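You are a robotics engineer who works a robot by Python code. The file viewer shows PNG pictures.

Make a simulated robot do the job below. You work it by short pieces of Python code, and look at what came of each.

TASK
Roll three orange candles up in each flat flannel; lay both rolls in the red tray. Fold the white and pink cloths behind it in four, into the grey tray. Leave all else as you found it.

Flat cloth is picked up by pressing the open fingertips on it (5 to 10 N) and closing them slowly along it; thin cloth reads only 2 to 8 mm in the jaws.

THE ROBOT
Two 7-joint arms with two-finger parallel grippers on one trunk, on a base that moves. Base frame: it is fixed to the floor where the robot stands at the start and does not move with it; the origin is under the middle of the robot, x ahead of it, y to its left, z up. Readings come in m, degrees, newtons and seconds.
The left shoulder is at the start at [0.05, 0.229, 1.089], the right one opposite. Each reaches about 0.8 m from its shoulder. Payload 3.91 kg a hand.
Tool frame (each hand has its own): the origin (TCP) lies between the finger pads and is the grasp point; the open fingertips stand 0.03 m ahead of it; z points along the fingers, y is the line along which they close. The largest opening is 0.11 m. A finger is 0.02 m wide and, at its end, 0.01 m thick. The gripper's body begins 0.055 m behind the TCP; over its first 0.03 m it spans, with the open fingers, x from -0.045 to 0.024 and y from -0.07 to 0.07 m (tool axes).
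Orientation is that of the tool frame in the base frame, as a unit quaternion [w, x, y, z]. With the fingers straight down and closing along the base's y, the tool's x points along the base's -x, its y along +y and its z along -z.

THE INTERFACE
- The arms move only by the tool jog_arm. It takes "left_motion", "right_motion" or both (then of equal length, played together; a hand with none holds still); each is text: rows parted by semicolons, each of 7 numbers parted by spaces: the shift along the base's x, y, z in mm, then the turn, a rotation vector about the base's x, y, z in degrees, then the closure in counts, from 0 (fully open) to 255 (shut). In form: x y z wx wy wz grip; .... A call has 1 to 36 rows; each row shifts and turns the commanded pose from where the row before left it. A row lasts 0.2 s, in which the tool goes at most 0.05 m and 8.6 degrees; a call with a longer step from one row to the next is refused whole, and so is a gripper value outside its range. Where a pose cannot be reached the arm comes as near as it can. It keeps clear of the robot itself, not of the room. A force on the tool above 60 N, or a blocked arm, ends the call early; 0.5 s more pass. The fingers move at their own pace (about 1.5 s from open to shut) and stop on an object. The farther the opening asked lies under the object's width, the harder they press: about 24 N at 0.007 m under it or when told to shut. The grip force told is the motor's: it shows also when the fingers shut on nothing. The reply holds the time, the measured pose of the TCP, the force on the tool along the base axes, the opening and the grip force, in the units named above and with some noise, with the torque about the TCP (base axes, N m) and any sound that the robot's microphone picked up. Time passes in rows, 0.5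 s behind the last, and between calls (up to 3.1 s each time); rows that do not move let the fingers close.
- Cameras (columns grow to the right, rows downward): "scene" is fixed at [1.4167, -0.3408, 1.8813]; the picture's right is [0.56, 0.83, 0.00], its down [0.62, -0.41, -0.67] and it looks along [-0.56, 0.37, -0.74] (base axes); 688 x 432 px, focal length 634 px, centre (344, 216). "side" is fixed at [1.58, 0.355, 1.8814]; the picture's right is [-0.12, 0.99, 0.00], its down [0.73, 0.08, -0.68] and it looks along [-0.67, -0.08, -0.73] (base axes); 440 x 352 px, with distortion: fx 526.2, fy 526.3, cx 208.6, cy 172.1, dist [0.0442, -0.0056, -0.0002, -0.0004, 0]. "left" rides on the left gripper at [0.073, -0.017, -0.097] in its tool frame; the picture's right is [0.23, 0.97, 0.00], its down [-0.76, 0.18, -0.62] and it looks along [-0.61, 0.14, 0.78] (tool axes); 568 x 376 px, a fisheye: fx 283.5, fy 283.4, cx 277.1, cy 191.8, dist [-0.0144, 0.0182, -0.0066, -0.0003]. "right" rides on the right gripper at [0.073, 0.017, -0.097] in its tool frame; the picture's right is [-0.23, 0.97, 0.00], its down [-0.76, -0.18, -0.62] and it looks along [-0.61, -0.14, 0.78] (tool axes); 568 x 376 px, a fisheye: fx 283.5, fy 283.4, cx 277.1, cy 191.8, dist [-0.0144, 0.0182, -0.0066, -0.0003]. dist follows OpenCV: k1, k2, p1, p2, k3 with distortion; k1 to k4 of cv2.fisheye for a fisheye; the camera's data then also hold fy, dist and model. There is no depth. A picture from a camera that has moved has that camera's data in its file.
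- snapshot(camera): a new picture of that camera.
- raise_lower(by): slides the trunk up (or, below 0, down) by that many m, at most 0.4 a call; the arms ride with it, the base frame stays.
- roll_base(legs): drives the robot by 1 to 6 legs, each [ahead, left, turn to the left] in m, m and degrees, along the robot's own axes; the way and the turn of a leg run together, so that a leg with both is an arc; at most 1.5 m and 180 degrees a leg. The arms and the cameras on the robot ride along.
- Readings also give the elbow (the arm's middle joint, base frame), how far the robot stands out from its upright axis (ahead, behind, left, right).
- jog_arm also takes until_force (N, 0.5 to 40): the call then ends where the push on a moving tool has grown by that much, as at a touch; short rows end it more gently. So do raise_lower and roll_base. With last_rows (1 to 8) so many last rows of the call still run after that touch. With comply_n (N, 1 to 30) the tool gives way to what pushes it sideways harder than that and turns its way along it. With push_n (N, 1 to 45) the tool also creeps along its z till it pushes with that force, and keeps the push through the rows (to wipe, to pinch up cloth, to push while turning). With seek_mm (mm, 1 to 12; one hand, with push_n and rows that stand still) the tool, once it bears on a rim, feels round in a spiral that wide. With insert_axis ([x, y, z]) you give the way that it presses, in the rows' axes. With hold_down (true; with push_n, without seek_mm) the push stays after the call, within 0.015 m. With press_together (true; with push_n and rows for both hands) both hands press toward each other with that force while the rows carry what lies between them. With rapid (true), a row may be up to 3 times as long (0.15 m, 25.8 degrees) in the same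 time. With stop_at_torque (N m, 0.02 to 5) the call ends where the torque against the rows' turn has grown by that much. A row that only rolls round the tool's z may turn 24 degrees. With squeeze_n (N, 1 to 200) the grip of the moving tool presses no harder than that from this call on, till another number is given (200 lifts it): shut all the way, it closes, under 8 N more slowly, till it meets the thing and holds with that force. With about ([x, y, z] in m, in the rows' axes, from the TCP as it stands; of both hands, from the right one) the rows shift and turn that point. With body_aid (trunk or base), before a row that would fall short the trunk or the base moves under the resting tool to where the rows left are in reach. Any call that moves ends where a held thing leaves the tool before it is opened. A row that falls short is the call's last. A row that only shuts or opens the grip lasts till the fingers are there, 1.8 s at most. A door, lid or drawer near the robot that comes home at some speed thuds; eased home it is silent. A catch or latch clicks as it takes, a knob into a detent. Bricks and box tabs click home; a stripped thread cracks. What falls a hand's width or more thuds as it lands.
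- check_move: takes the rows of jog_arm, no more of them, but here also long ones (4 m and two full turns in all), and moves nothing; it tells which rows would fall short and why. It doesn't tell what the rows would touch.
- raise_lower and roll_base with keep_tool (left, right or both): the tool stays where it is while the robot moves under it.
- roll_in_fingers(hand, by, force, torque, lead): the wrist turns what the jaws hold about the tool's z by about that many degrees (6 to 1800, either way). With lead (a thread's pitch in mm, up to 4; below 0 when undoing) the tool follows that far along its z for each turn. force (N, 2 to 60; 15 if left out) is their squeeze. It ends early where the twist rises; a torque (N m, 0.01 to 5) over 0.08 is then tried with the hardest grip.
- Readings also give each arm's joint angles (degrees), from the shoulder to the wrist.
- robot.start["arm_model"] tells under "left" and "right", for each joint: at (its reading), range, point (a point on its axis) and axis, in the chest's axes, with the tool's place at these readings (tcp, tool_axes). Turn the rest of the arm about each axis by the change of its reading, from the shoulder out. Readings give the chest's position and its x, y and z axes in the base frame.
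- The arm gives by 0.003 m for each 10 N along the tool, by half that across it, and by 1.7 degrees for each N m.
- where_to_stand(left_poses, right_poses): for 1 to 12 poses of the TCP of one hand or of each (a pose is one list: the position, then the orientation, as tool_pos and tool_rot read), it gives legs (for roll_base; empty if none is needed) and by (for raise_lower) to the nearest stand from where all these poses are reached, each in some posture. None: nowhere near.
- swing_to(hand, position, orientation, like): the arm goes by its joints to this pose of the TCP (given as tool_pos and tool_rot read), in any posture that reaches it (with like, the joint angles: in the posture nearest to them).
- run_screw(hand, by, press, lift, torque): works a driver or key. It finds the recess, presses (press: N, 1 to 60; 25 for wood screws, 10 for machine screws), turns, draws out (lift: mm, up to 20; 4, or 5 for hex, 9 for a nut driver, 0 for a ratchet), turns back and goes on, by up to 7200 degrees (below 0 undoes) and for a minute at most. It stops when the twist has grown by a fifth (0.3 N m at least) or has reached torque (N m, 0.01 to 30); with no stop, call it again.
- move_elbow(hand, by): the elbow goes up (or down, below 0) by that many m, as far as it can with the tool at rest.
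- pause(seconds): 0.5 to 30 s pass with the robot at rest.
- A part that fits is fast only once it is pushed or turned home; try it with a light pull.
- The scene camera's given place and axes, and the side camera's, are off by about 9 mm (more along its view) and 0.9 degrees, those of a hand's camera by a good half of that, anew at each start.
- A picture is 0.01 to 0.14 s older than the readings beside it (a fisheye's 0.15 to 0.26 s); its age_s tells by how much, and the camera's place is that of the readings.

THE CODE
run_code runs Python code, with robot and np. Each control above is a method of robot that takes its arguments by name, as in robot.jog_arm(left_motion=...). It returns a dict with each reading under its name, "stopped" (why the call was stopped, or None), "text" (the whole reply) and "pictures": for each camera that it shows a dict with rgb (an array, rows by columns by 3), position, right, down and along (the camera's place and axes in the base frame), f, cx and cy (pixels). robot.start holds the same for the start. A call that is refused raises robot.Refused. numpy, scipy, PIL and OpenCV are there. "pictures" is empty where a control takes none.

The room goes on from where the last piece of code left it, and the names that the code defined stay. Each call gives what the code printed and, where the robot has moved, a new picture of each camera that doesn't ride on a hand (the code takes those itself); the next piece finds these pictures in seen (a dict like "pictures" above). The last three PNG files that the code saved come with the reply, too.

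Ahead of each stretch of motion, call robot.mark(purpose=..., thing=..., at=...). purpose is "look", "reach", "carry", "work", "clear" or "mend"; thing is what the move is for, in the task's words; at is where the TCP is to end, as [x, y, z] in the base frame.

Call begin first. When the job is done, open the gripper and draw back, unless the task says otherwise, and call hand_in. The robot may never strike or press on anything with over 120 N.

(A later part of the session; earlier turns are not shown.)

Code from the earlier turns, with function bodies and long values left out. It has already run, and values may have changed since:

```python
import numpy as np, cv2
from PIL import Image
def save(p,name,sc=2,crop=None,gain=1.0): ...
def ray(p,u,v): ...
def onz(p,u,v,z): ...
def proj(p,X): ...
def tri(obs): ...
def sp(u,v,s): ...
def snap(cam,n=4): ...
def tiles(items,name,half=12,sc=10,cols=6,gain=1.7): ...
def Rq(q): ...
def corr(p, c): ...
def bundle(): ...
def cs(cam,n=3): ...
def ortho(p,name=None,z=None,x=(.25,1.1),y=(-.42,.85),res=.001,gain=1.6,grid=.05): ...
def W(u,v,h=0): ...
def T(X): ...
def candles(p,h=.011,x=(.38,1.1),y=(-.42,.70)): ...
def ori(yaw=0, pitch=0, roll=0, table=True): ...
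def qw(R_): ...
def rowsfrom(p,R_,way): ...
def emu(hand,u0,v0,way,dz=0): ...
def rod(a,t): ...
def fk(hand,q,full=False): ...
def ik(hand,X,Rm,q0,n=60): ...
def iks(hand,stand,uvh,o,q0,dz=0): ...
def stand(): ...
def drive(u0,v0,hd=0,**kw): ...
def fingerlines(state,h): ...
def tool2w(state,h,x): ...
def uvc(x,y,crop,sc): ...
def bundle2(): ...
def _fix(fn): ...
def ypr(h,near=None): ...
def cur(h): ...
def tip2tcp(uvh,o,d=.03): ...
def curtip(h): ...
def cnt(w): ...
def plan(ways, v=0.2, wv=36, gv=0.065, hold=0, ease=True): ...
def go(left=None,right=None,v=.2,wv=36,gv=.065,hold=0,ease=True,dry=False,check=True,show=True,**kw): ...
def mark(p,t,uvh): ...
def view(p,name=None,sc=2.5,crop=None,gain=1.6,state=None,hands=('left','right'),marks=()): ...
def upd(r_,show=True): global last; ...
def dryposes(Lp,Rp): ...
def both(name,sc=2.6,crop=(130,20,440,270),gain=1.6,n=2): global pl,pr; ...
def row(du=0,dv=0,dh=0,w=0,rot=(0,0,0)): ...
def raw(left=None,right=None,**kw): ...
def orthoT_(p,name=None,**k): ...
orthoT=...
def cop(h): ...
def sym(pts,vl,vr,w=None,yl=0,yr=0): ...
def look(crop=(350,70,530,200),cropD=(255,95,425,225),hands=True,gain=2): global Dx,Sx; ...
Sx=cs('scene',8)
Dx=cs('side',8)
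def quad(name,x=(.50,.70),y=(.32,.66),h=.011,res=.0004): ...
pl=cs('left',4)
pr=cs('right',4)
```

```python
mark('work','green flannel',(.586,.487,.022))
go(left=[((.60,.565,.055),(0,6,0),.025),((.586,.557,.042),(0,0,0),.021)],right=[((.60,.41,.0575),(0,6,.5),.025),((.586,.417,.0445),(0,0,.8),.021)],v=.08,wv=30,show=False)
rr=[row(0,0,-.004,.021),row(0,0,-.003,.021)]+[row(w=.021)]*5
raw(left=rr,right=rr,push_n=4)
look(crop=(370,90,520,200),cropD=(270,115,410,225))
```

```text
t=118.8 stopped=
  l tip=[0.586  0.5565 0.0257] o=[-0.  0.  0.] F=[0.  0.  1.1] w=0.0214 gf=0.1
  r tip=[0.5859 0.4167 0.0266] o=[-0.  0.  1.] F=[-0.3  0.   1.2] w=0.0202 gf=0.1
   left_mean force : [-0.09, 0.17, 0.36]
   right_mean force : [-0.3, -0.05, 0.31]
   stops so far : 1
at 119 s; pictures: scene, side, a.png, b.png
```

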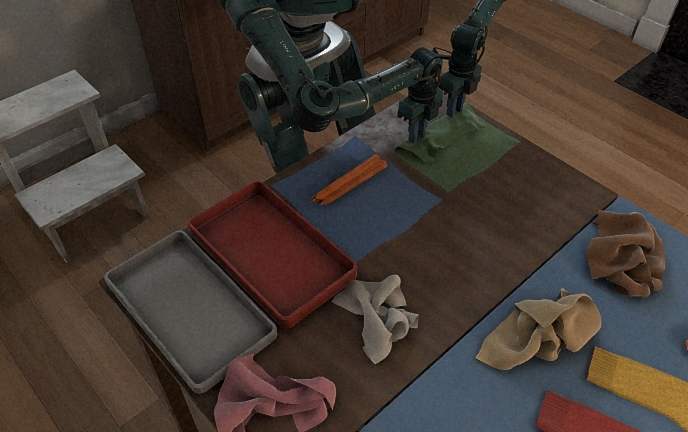

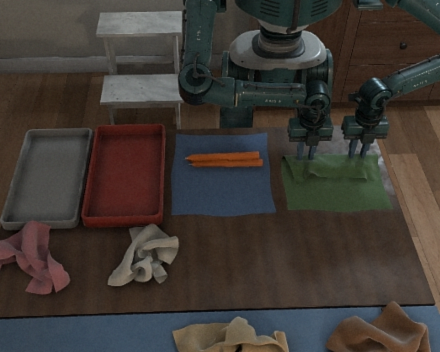

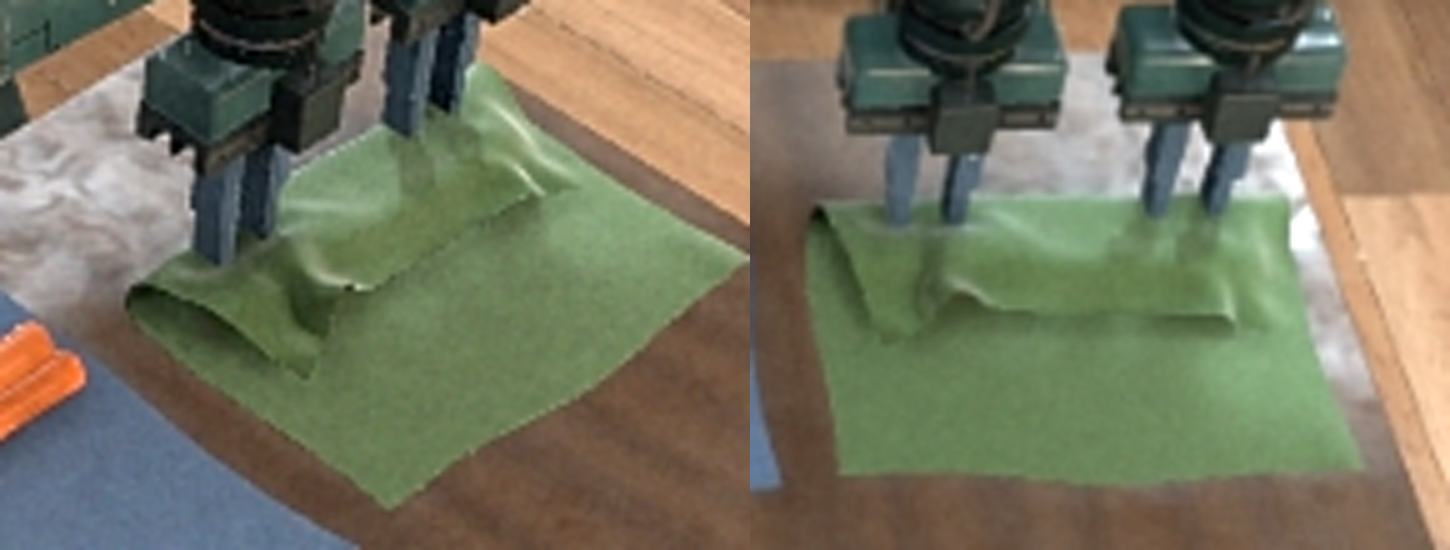

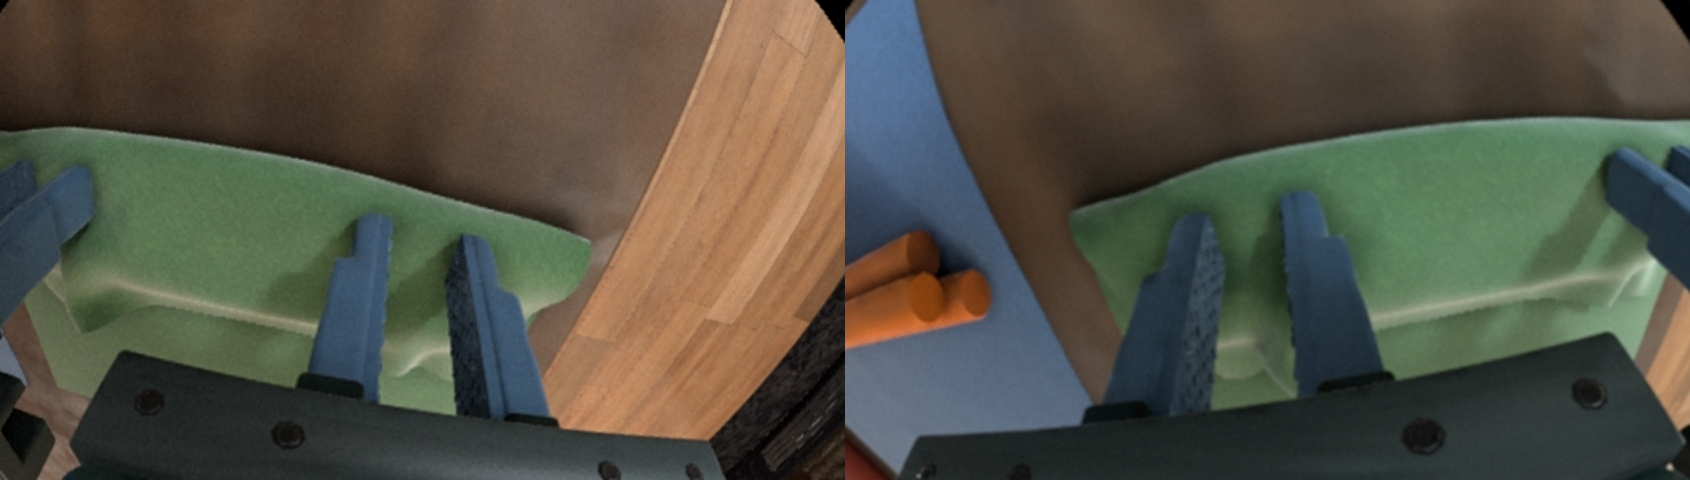

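```python
mark('work','green flannel',(.626,.487,.022))
rr=[row(.004,0,0,.021)]+[row(.008,0,0,.021)]*4+[row(.004,0,0,.021)]
raw(left=rr,right=rr,push_n=3)
look(crop=(370,90,520,200),cropD=(270,115,410,225))
pl=cs('left',4);pr=cs('right',4);quad('c.png',x=(.54,.74))
```

```text
t=120.4 stopped=
  l tip=[0.6259 0.5572 0.0251] o=[-0.  0.  0.] F=[0.  0.3 0. ] w=0.0214 gf=0.0
  r tip=[0.6263 0.4167 0.0242] o=[-0.  0.  1.] F=[-0.6 -0.1  0.1] w=0.0202 gf=0.3
   stops so far : 1
at 121 s; pictures: scene, side, a.png, b.png, c.png
```

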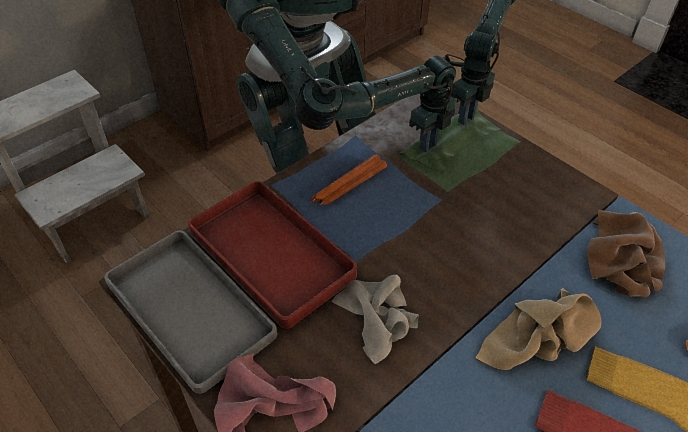

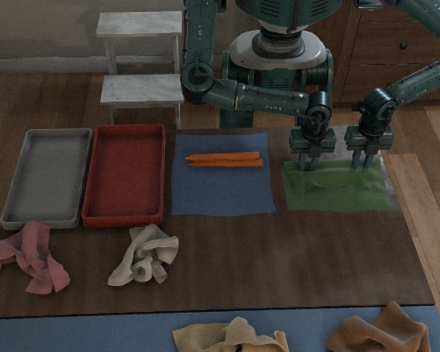

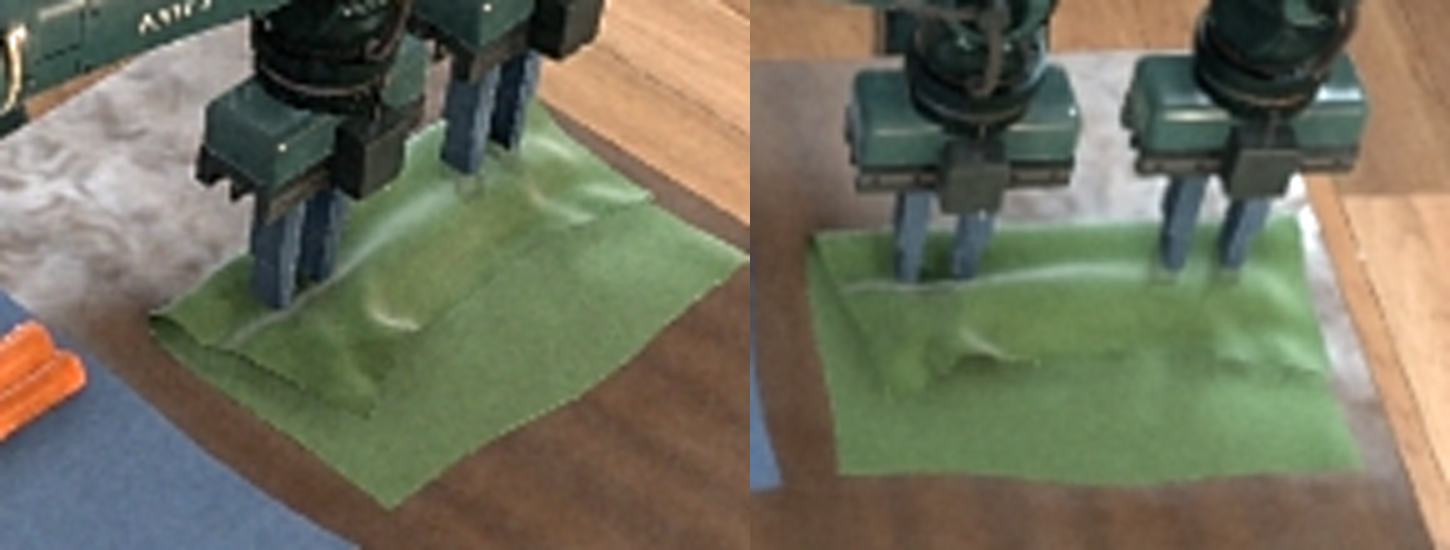

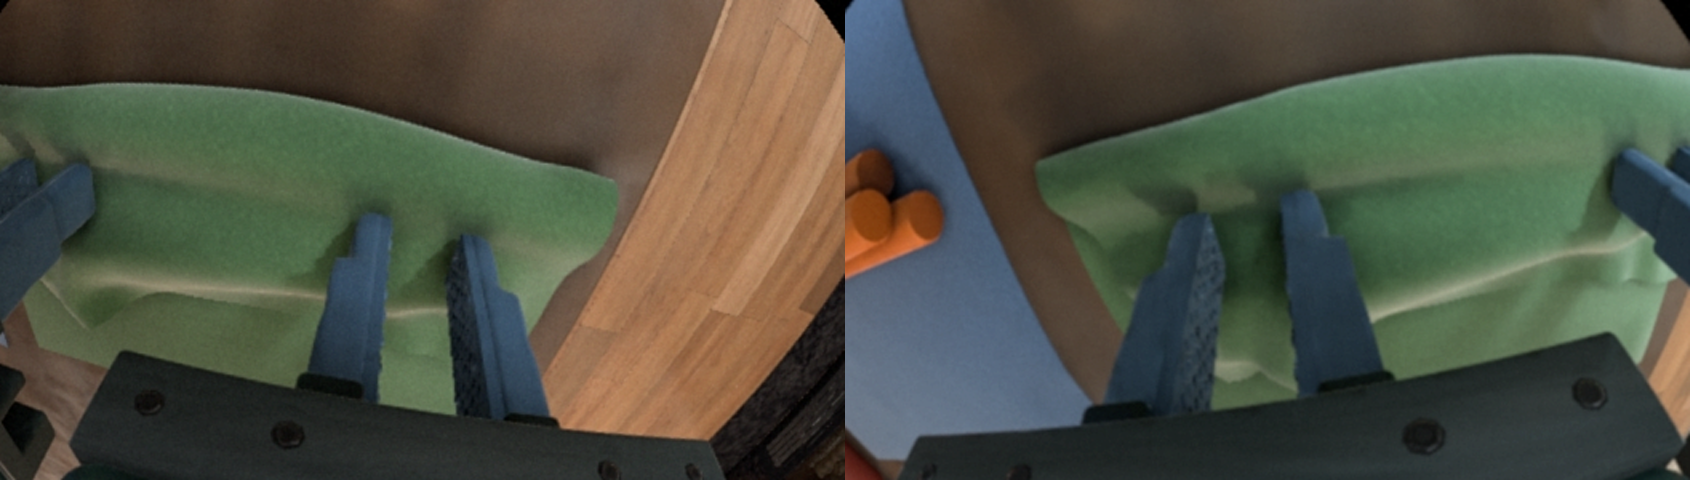

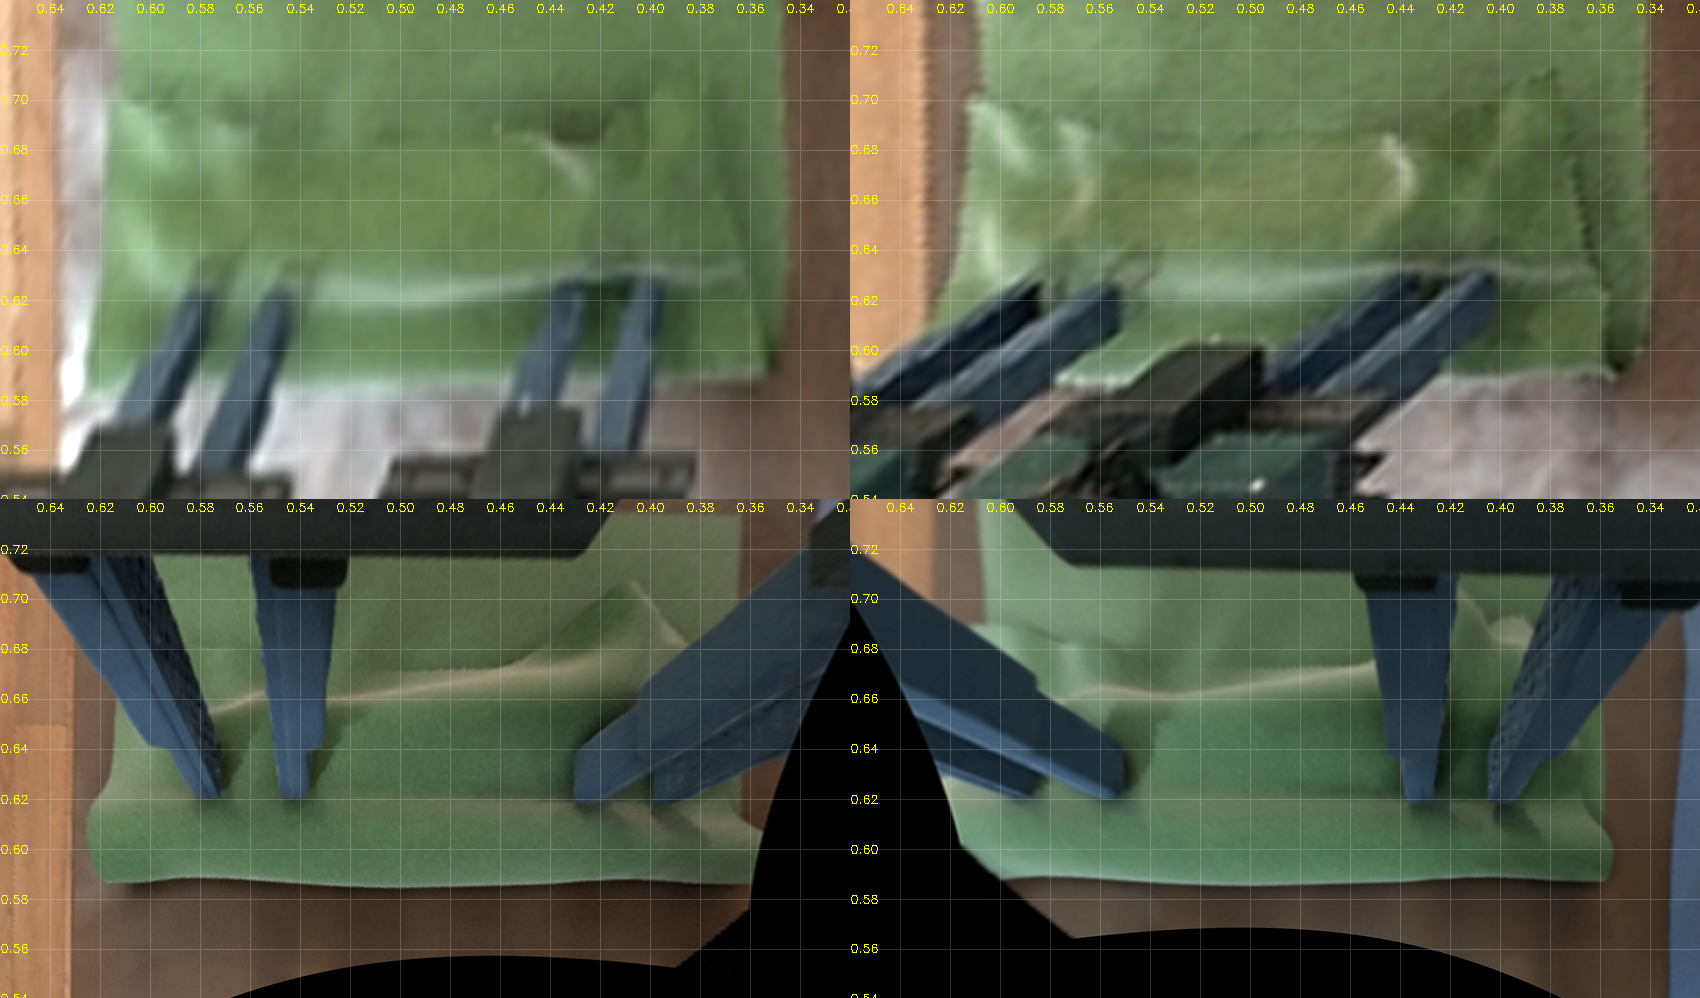

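```python
print(dryposes([((.626,.565,.05),(0,0)),((.629,.565,.05),(-45,0)),((.629,.555,.04),(-90,0)),((.597,.555,.01),(-90,0)),((.6,.555,.04),(-90,30))],[((.626,.41,.05),(0,0)),((.629,.41,.05),(45,0)),((.629,.42,.04),(90,0)),((.597,.42,.01),(90,0)),((.6,.42,.04),(90,30))]))
mark('mend','green flannel',(.629,.487,.04))
go(left=[((.626,.560,.042),None,None),((.628,.575,.052),(-45,0,0),.055),((.629,.553,.042),(-90,0,0),.108)],right=[((.626,.414,.044),None,None),((.628,.399,.054),(45,0,0),.055),((.629,.421,.044),(90,0,0),.108)],v=[.06,.1,.1],wv=40)
look(crop=(370,90,520,200),cropD=(270,115,410,225))
pl=cs('left',4);pr=cs('right',4);quad('c.png',x=(.54,.74))
```

```text
every row is in reach
t=124.6 stopped=
  l tip=[0.6295 0.5525 0.0425] o=[-90.   0.   0.] F=[0.  0.2 0.1] w=0.1079 gf=0.1
  r tip=[0.6286 0.4214 0.0436] o=[90. -0. -0.] F=[-0.3  0.  -0.3] w=0.1079 gf=0.1
   stops so far : 1
at 125 s; pictures: scene, side, a.png, b.png, c.png
```

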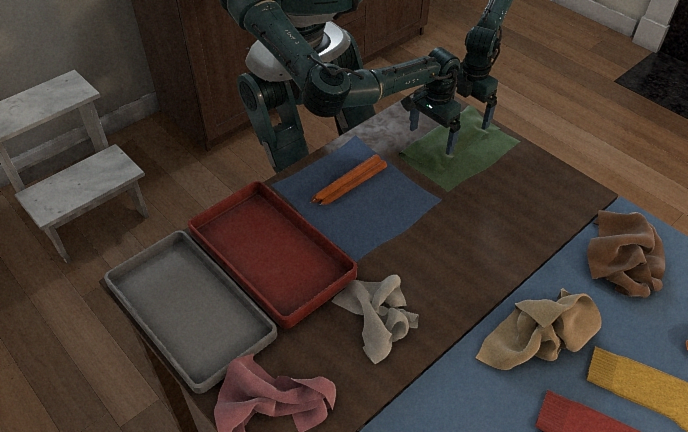

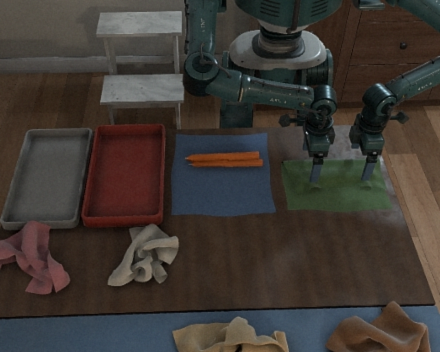

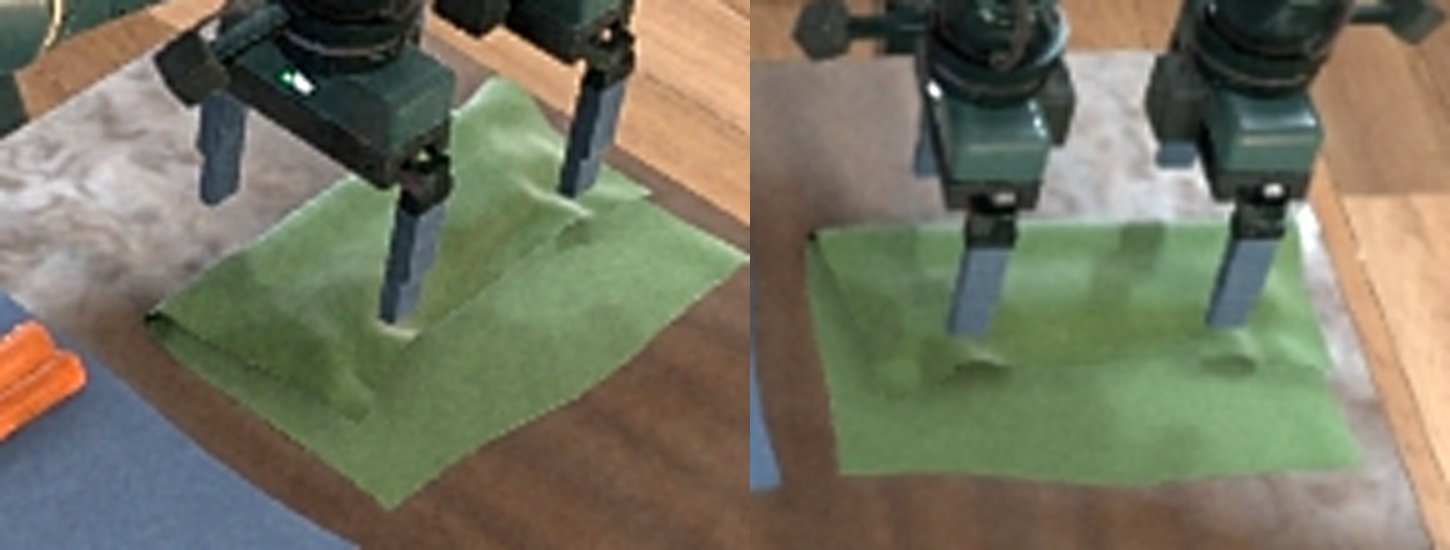

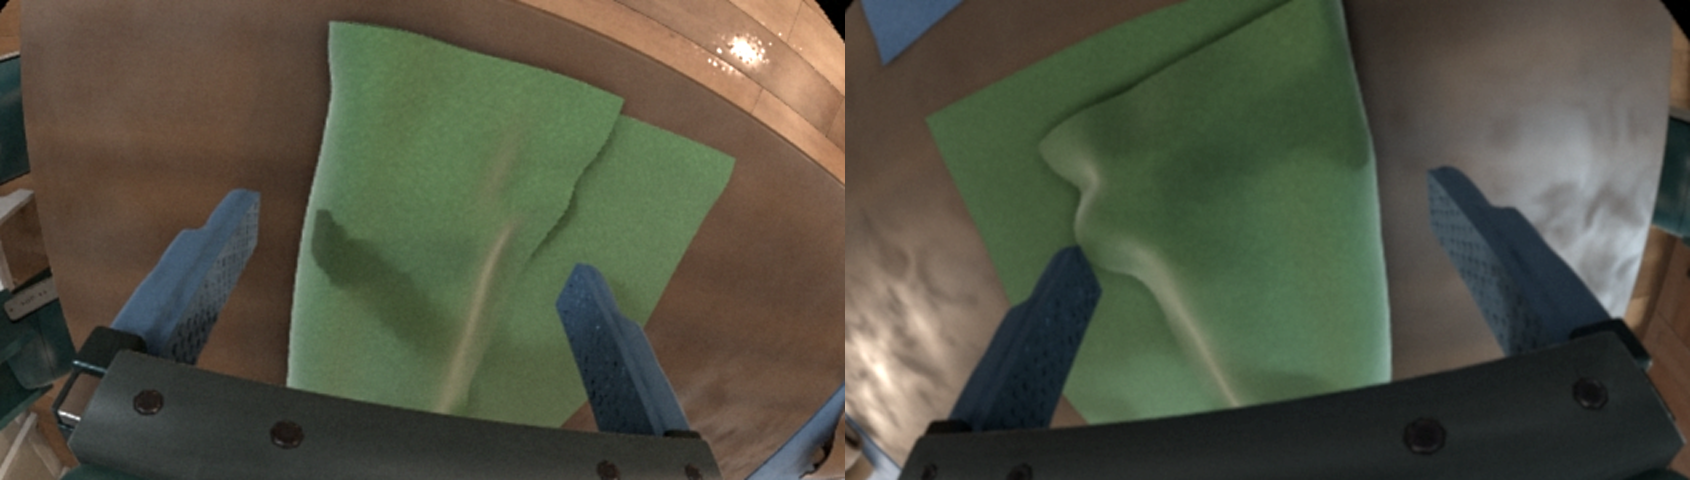

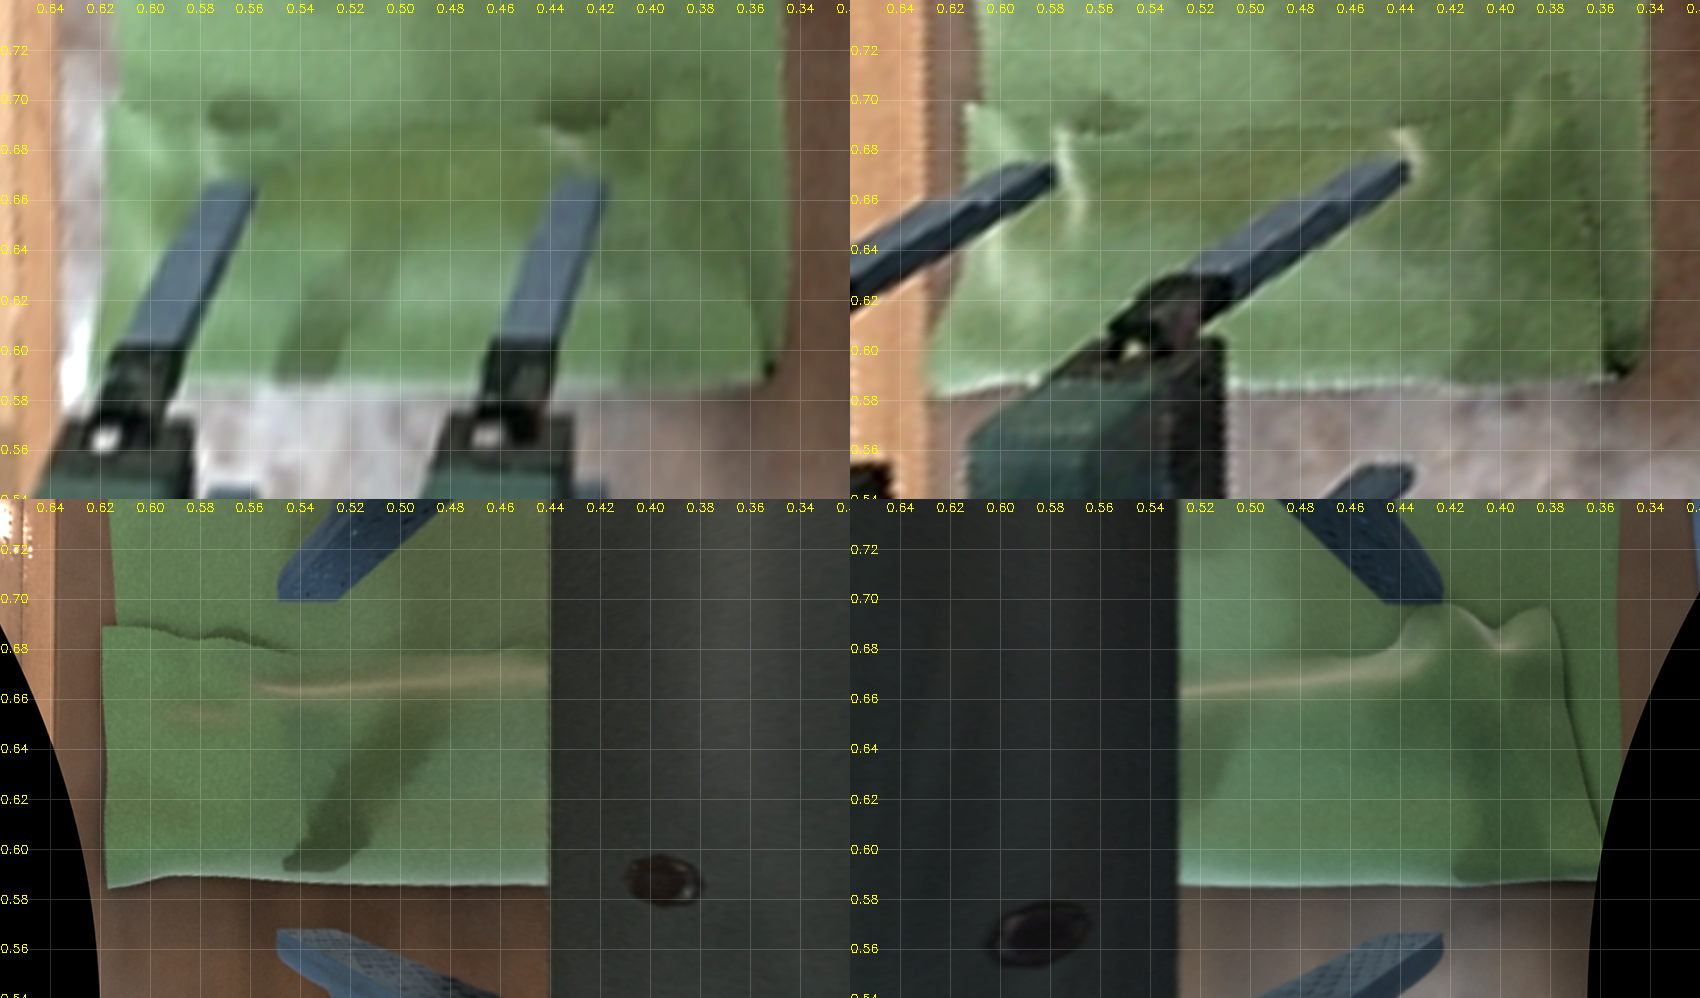

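```python
mark('work','green flannel',(.597,.487,.005))
r_=go(left=[((.630,.549,.010),None,None)],right=[((.635,.427,.0125),(90,0,0),None)],v=.03,until_force=4,ease=False)
if not r_['stopped']:
    go(left=[((.607,.549,.010),None,.104),((.598,.549,.010),None,.072)],right=[((.607,.427,.0125),None,.104),((.598,.427,.0125),None,.072)],v=.025,gv=.03,squeeze_n=8)
look(crop=(370,90,520,200),cropD=(270,115,410,225))
pl=cs('left',4);pr=cs('right',4);quad('c.png',x=(.54,.74))
```

```text
t=126.4 stopped=
  l tip=[0.6295 0.5488 0.0097] o=[-90.   0.   0.] F=[-0.2  0.3  0.1] w=0.1079 gf=0.1
  r tip=[0.6348 0.4271 0.0123] o=[90. -0. -0.] F=[-0.3  0.  -0.3] w=0.1079 gf=0.0
   stops so far : 1
t=129.7 stopped=
  l tip=[0.5981 0.5492 0.0099] o=[-90.   0.   0.] F=[0.2 0.2 0. ] w=0.0722 gf=0.4
  r tip=[0.5982 0.4268 0.0127] o=[90. -0.  0.] F=[ 0.1 -0.1 -0.3] w=0.0715 gf=0.2
   stops so far : 1
at 130 s; pictures: scene, side, a.png, b.png, c.png
```

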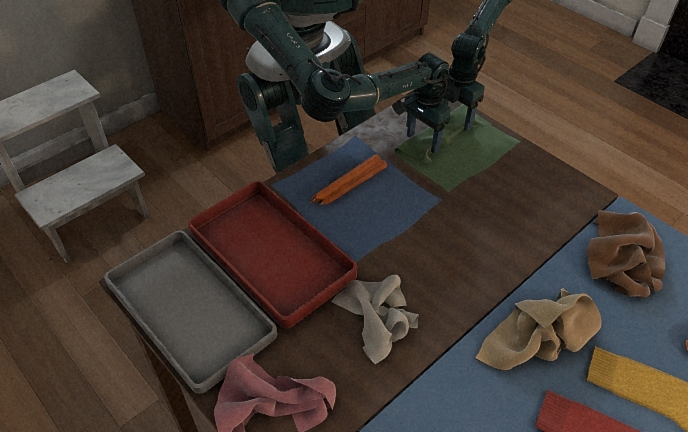

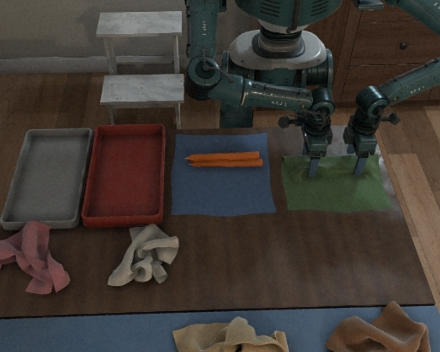

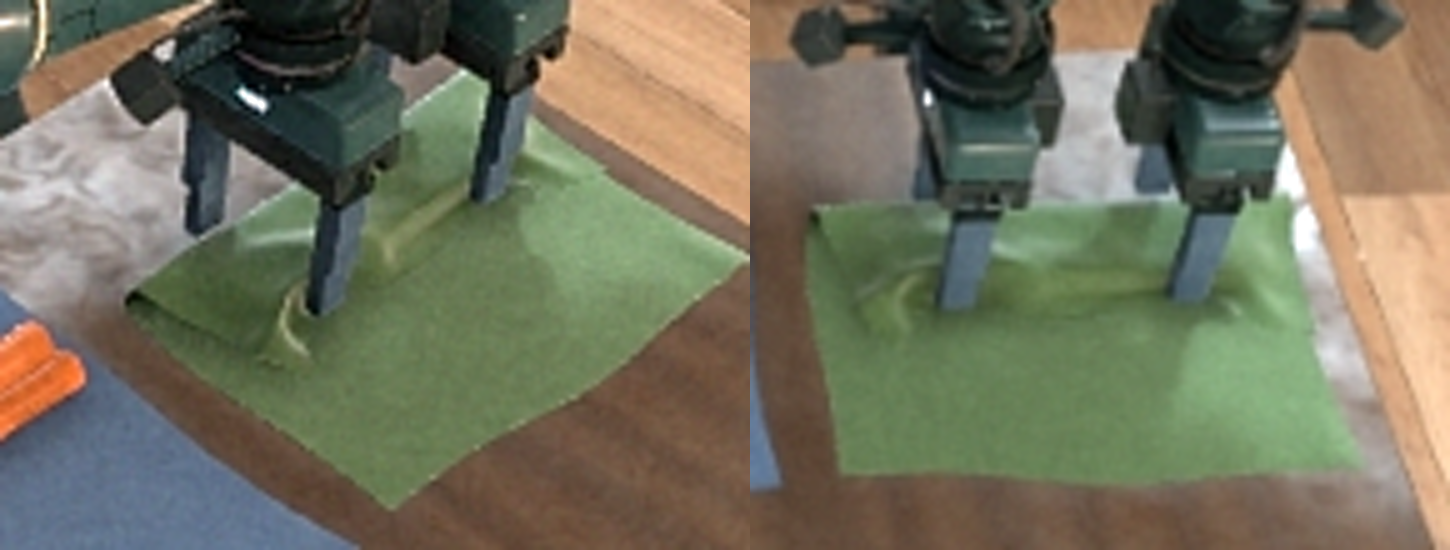

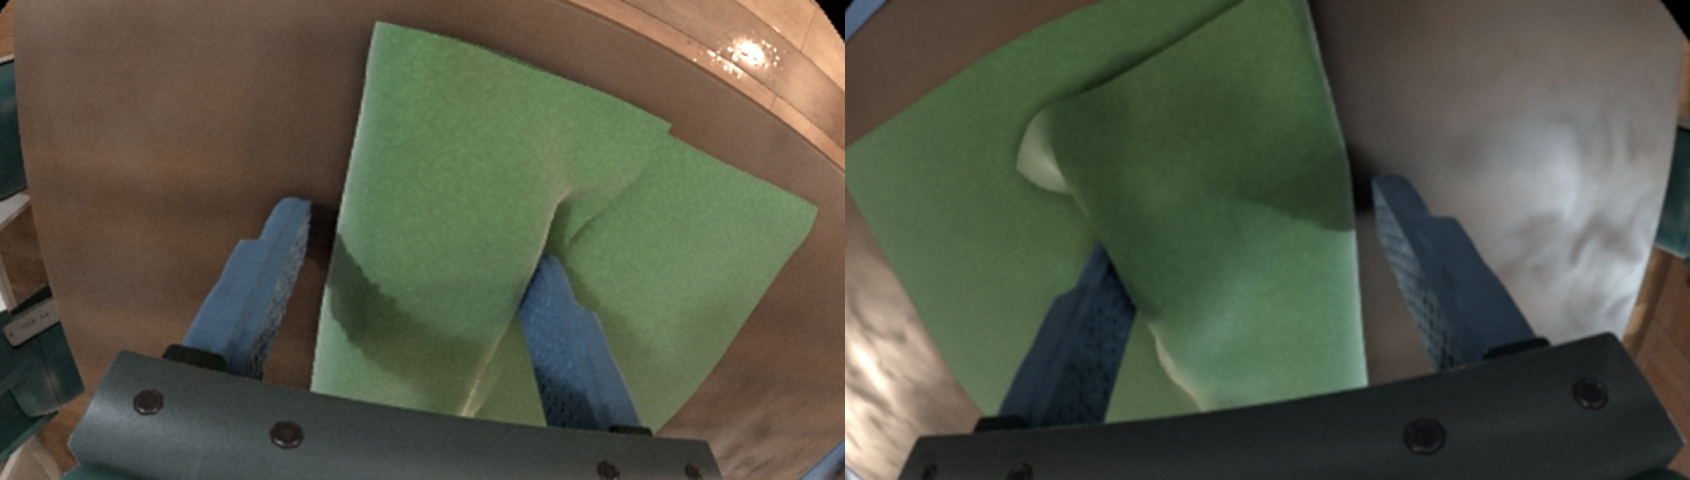

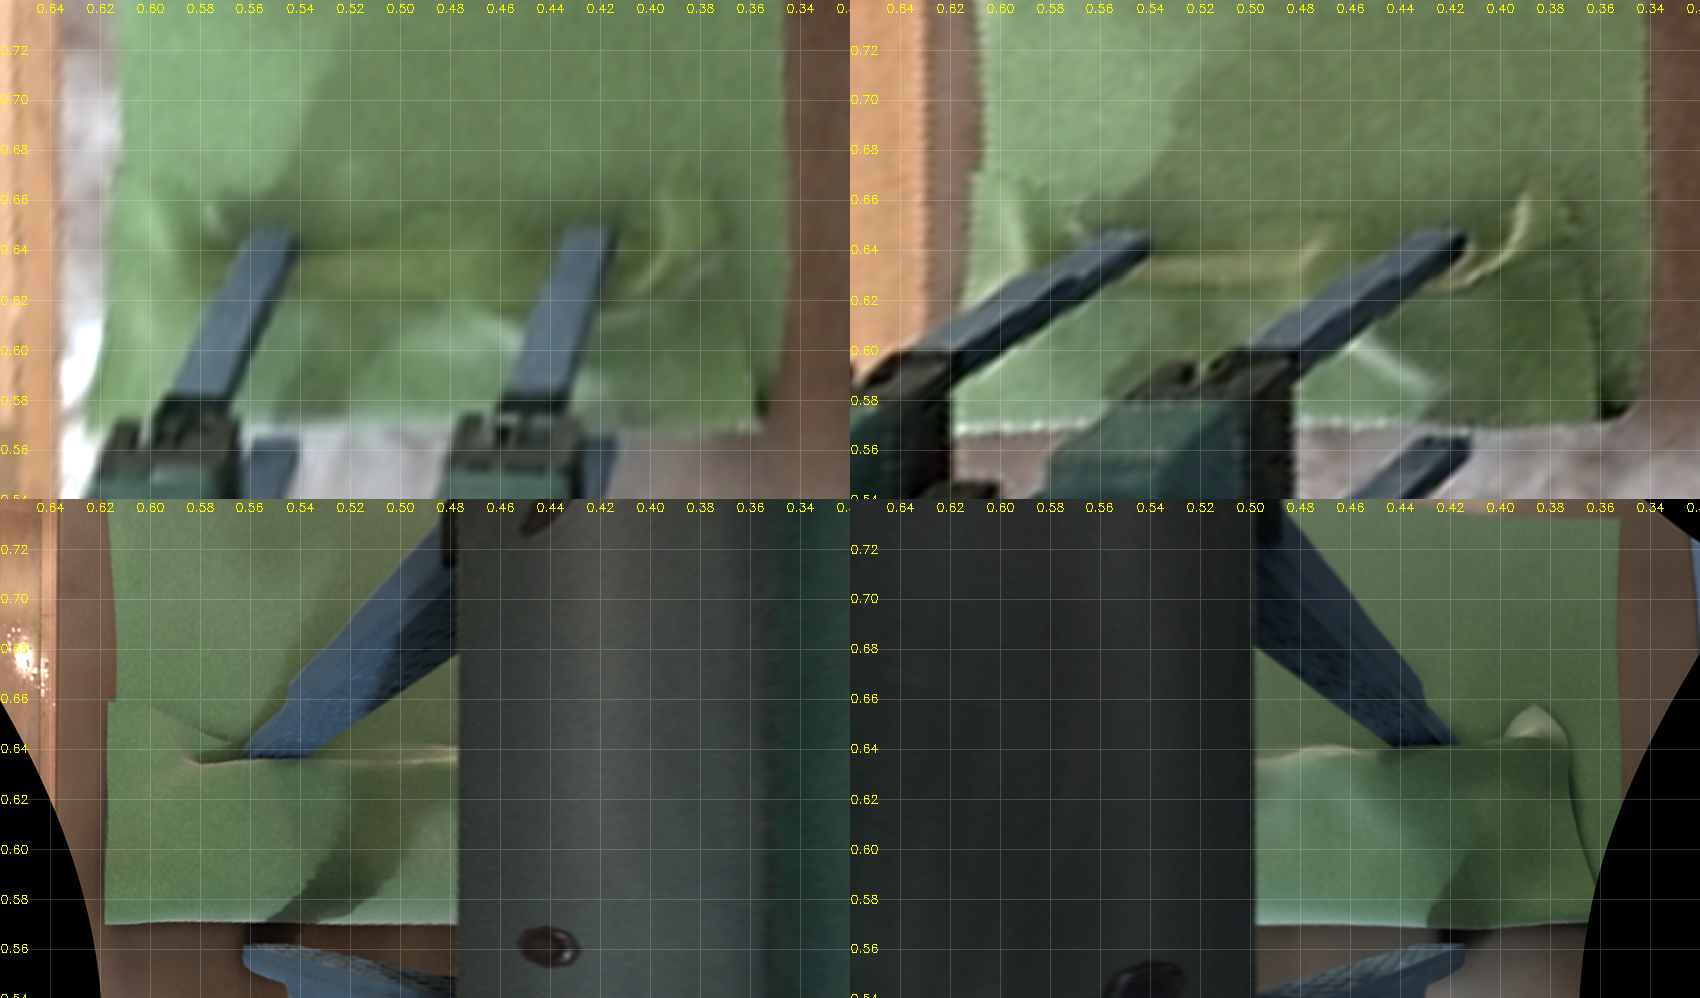

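```python
go(left=[((.6015,.549,.0095),None,.045)],right=[((.6015,.427,.012),None,.045)],gv=1,v=.02,ease=False,hold=4,squeeze_n=8)
look(crop=(370,90,520,200),cropD=(270,115,410,225))
```

```text
t=131.4 stopped=stopped in row 5 (right hand): the held thing left the tool; the commanded pose is now the
  l tip=[0.6014 0.5487 0.0101] o=[-90.   0.   0.] F=[0.2 0.4 0.4] w=0.0501 gf=1.0
  r tip=[0.6017 0.4271 0.0115] o=[90. -0.  0.] F=[-0.3  0.2 -0.4] w=0.0510 gf=0.1
   left_mean force : [-0.01, 0.25, 0.13]
   right_mean force : [-0.16, 0.08, -0.12]
   stops so far : 1
at 132 s; pictures: scene, side, a.png, b.png
```

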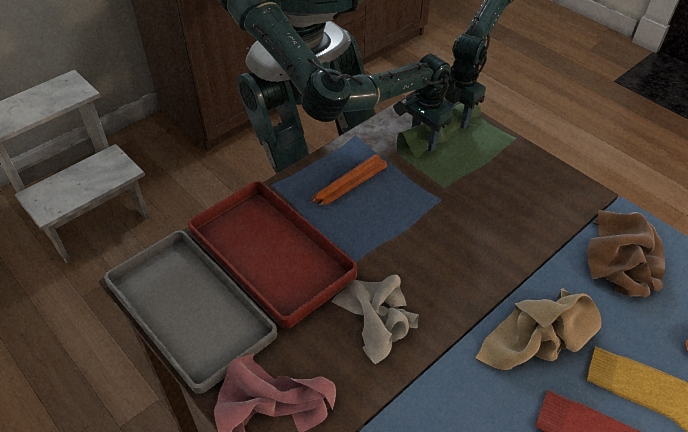

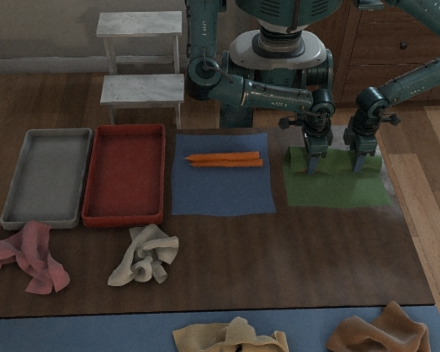

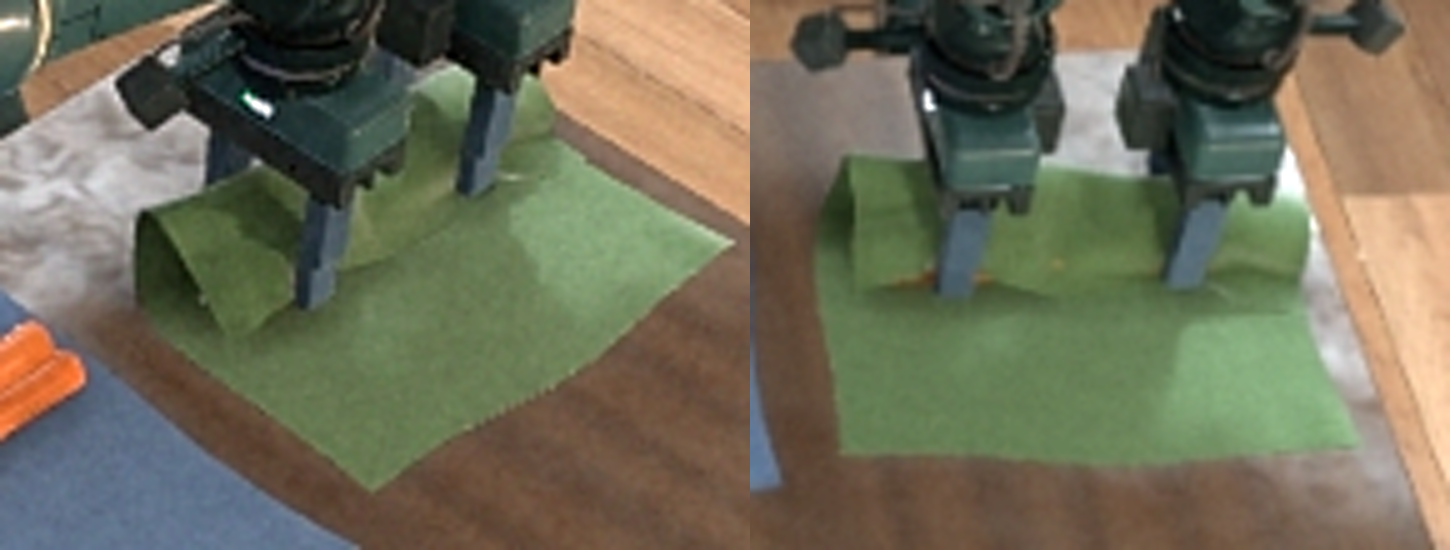

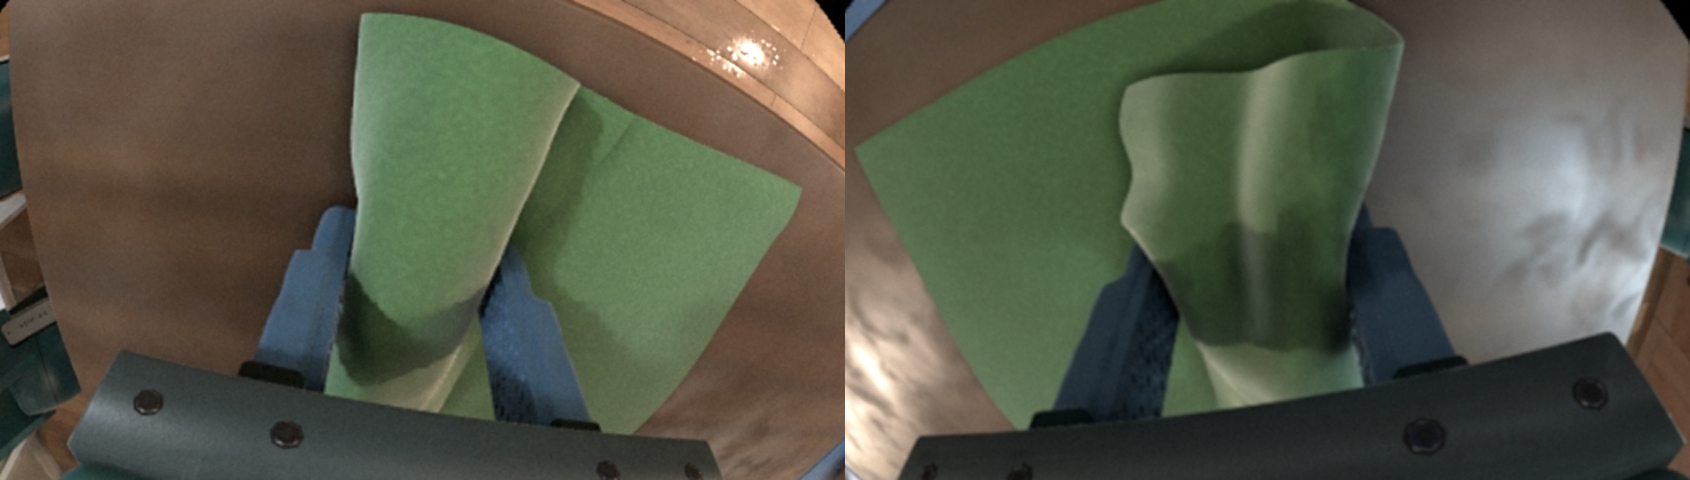

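```python
Sx=cs('scene',10);Dx=cs('side',10)
mk=[W(u,.385,h) for u,h in((.582,.011),(.601,.011),(.62,.011),(.591,.028),(.61,.028))]
_=view(Sx,'a.png',crop=(385,105,475,175),sc=16,gain=2.6,marks=mk)
_=view(Dx,'b.png',crop=(275,135,395,190),sc=13,gain=2.4)
pl=cs('left',4);pr=cs('right',4)
Image.fromarray(np.hstack([view(pl,sc=2.6,crop=(170,0,470,280)),view(pr,sc=2.6,crop=(130,0,430,280))])).save('c.png')
```

```text
at 132 s; pictures: a.png, b.png, c.png
```

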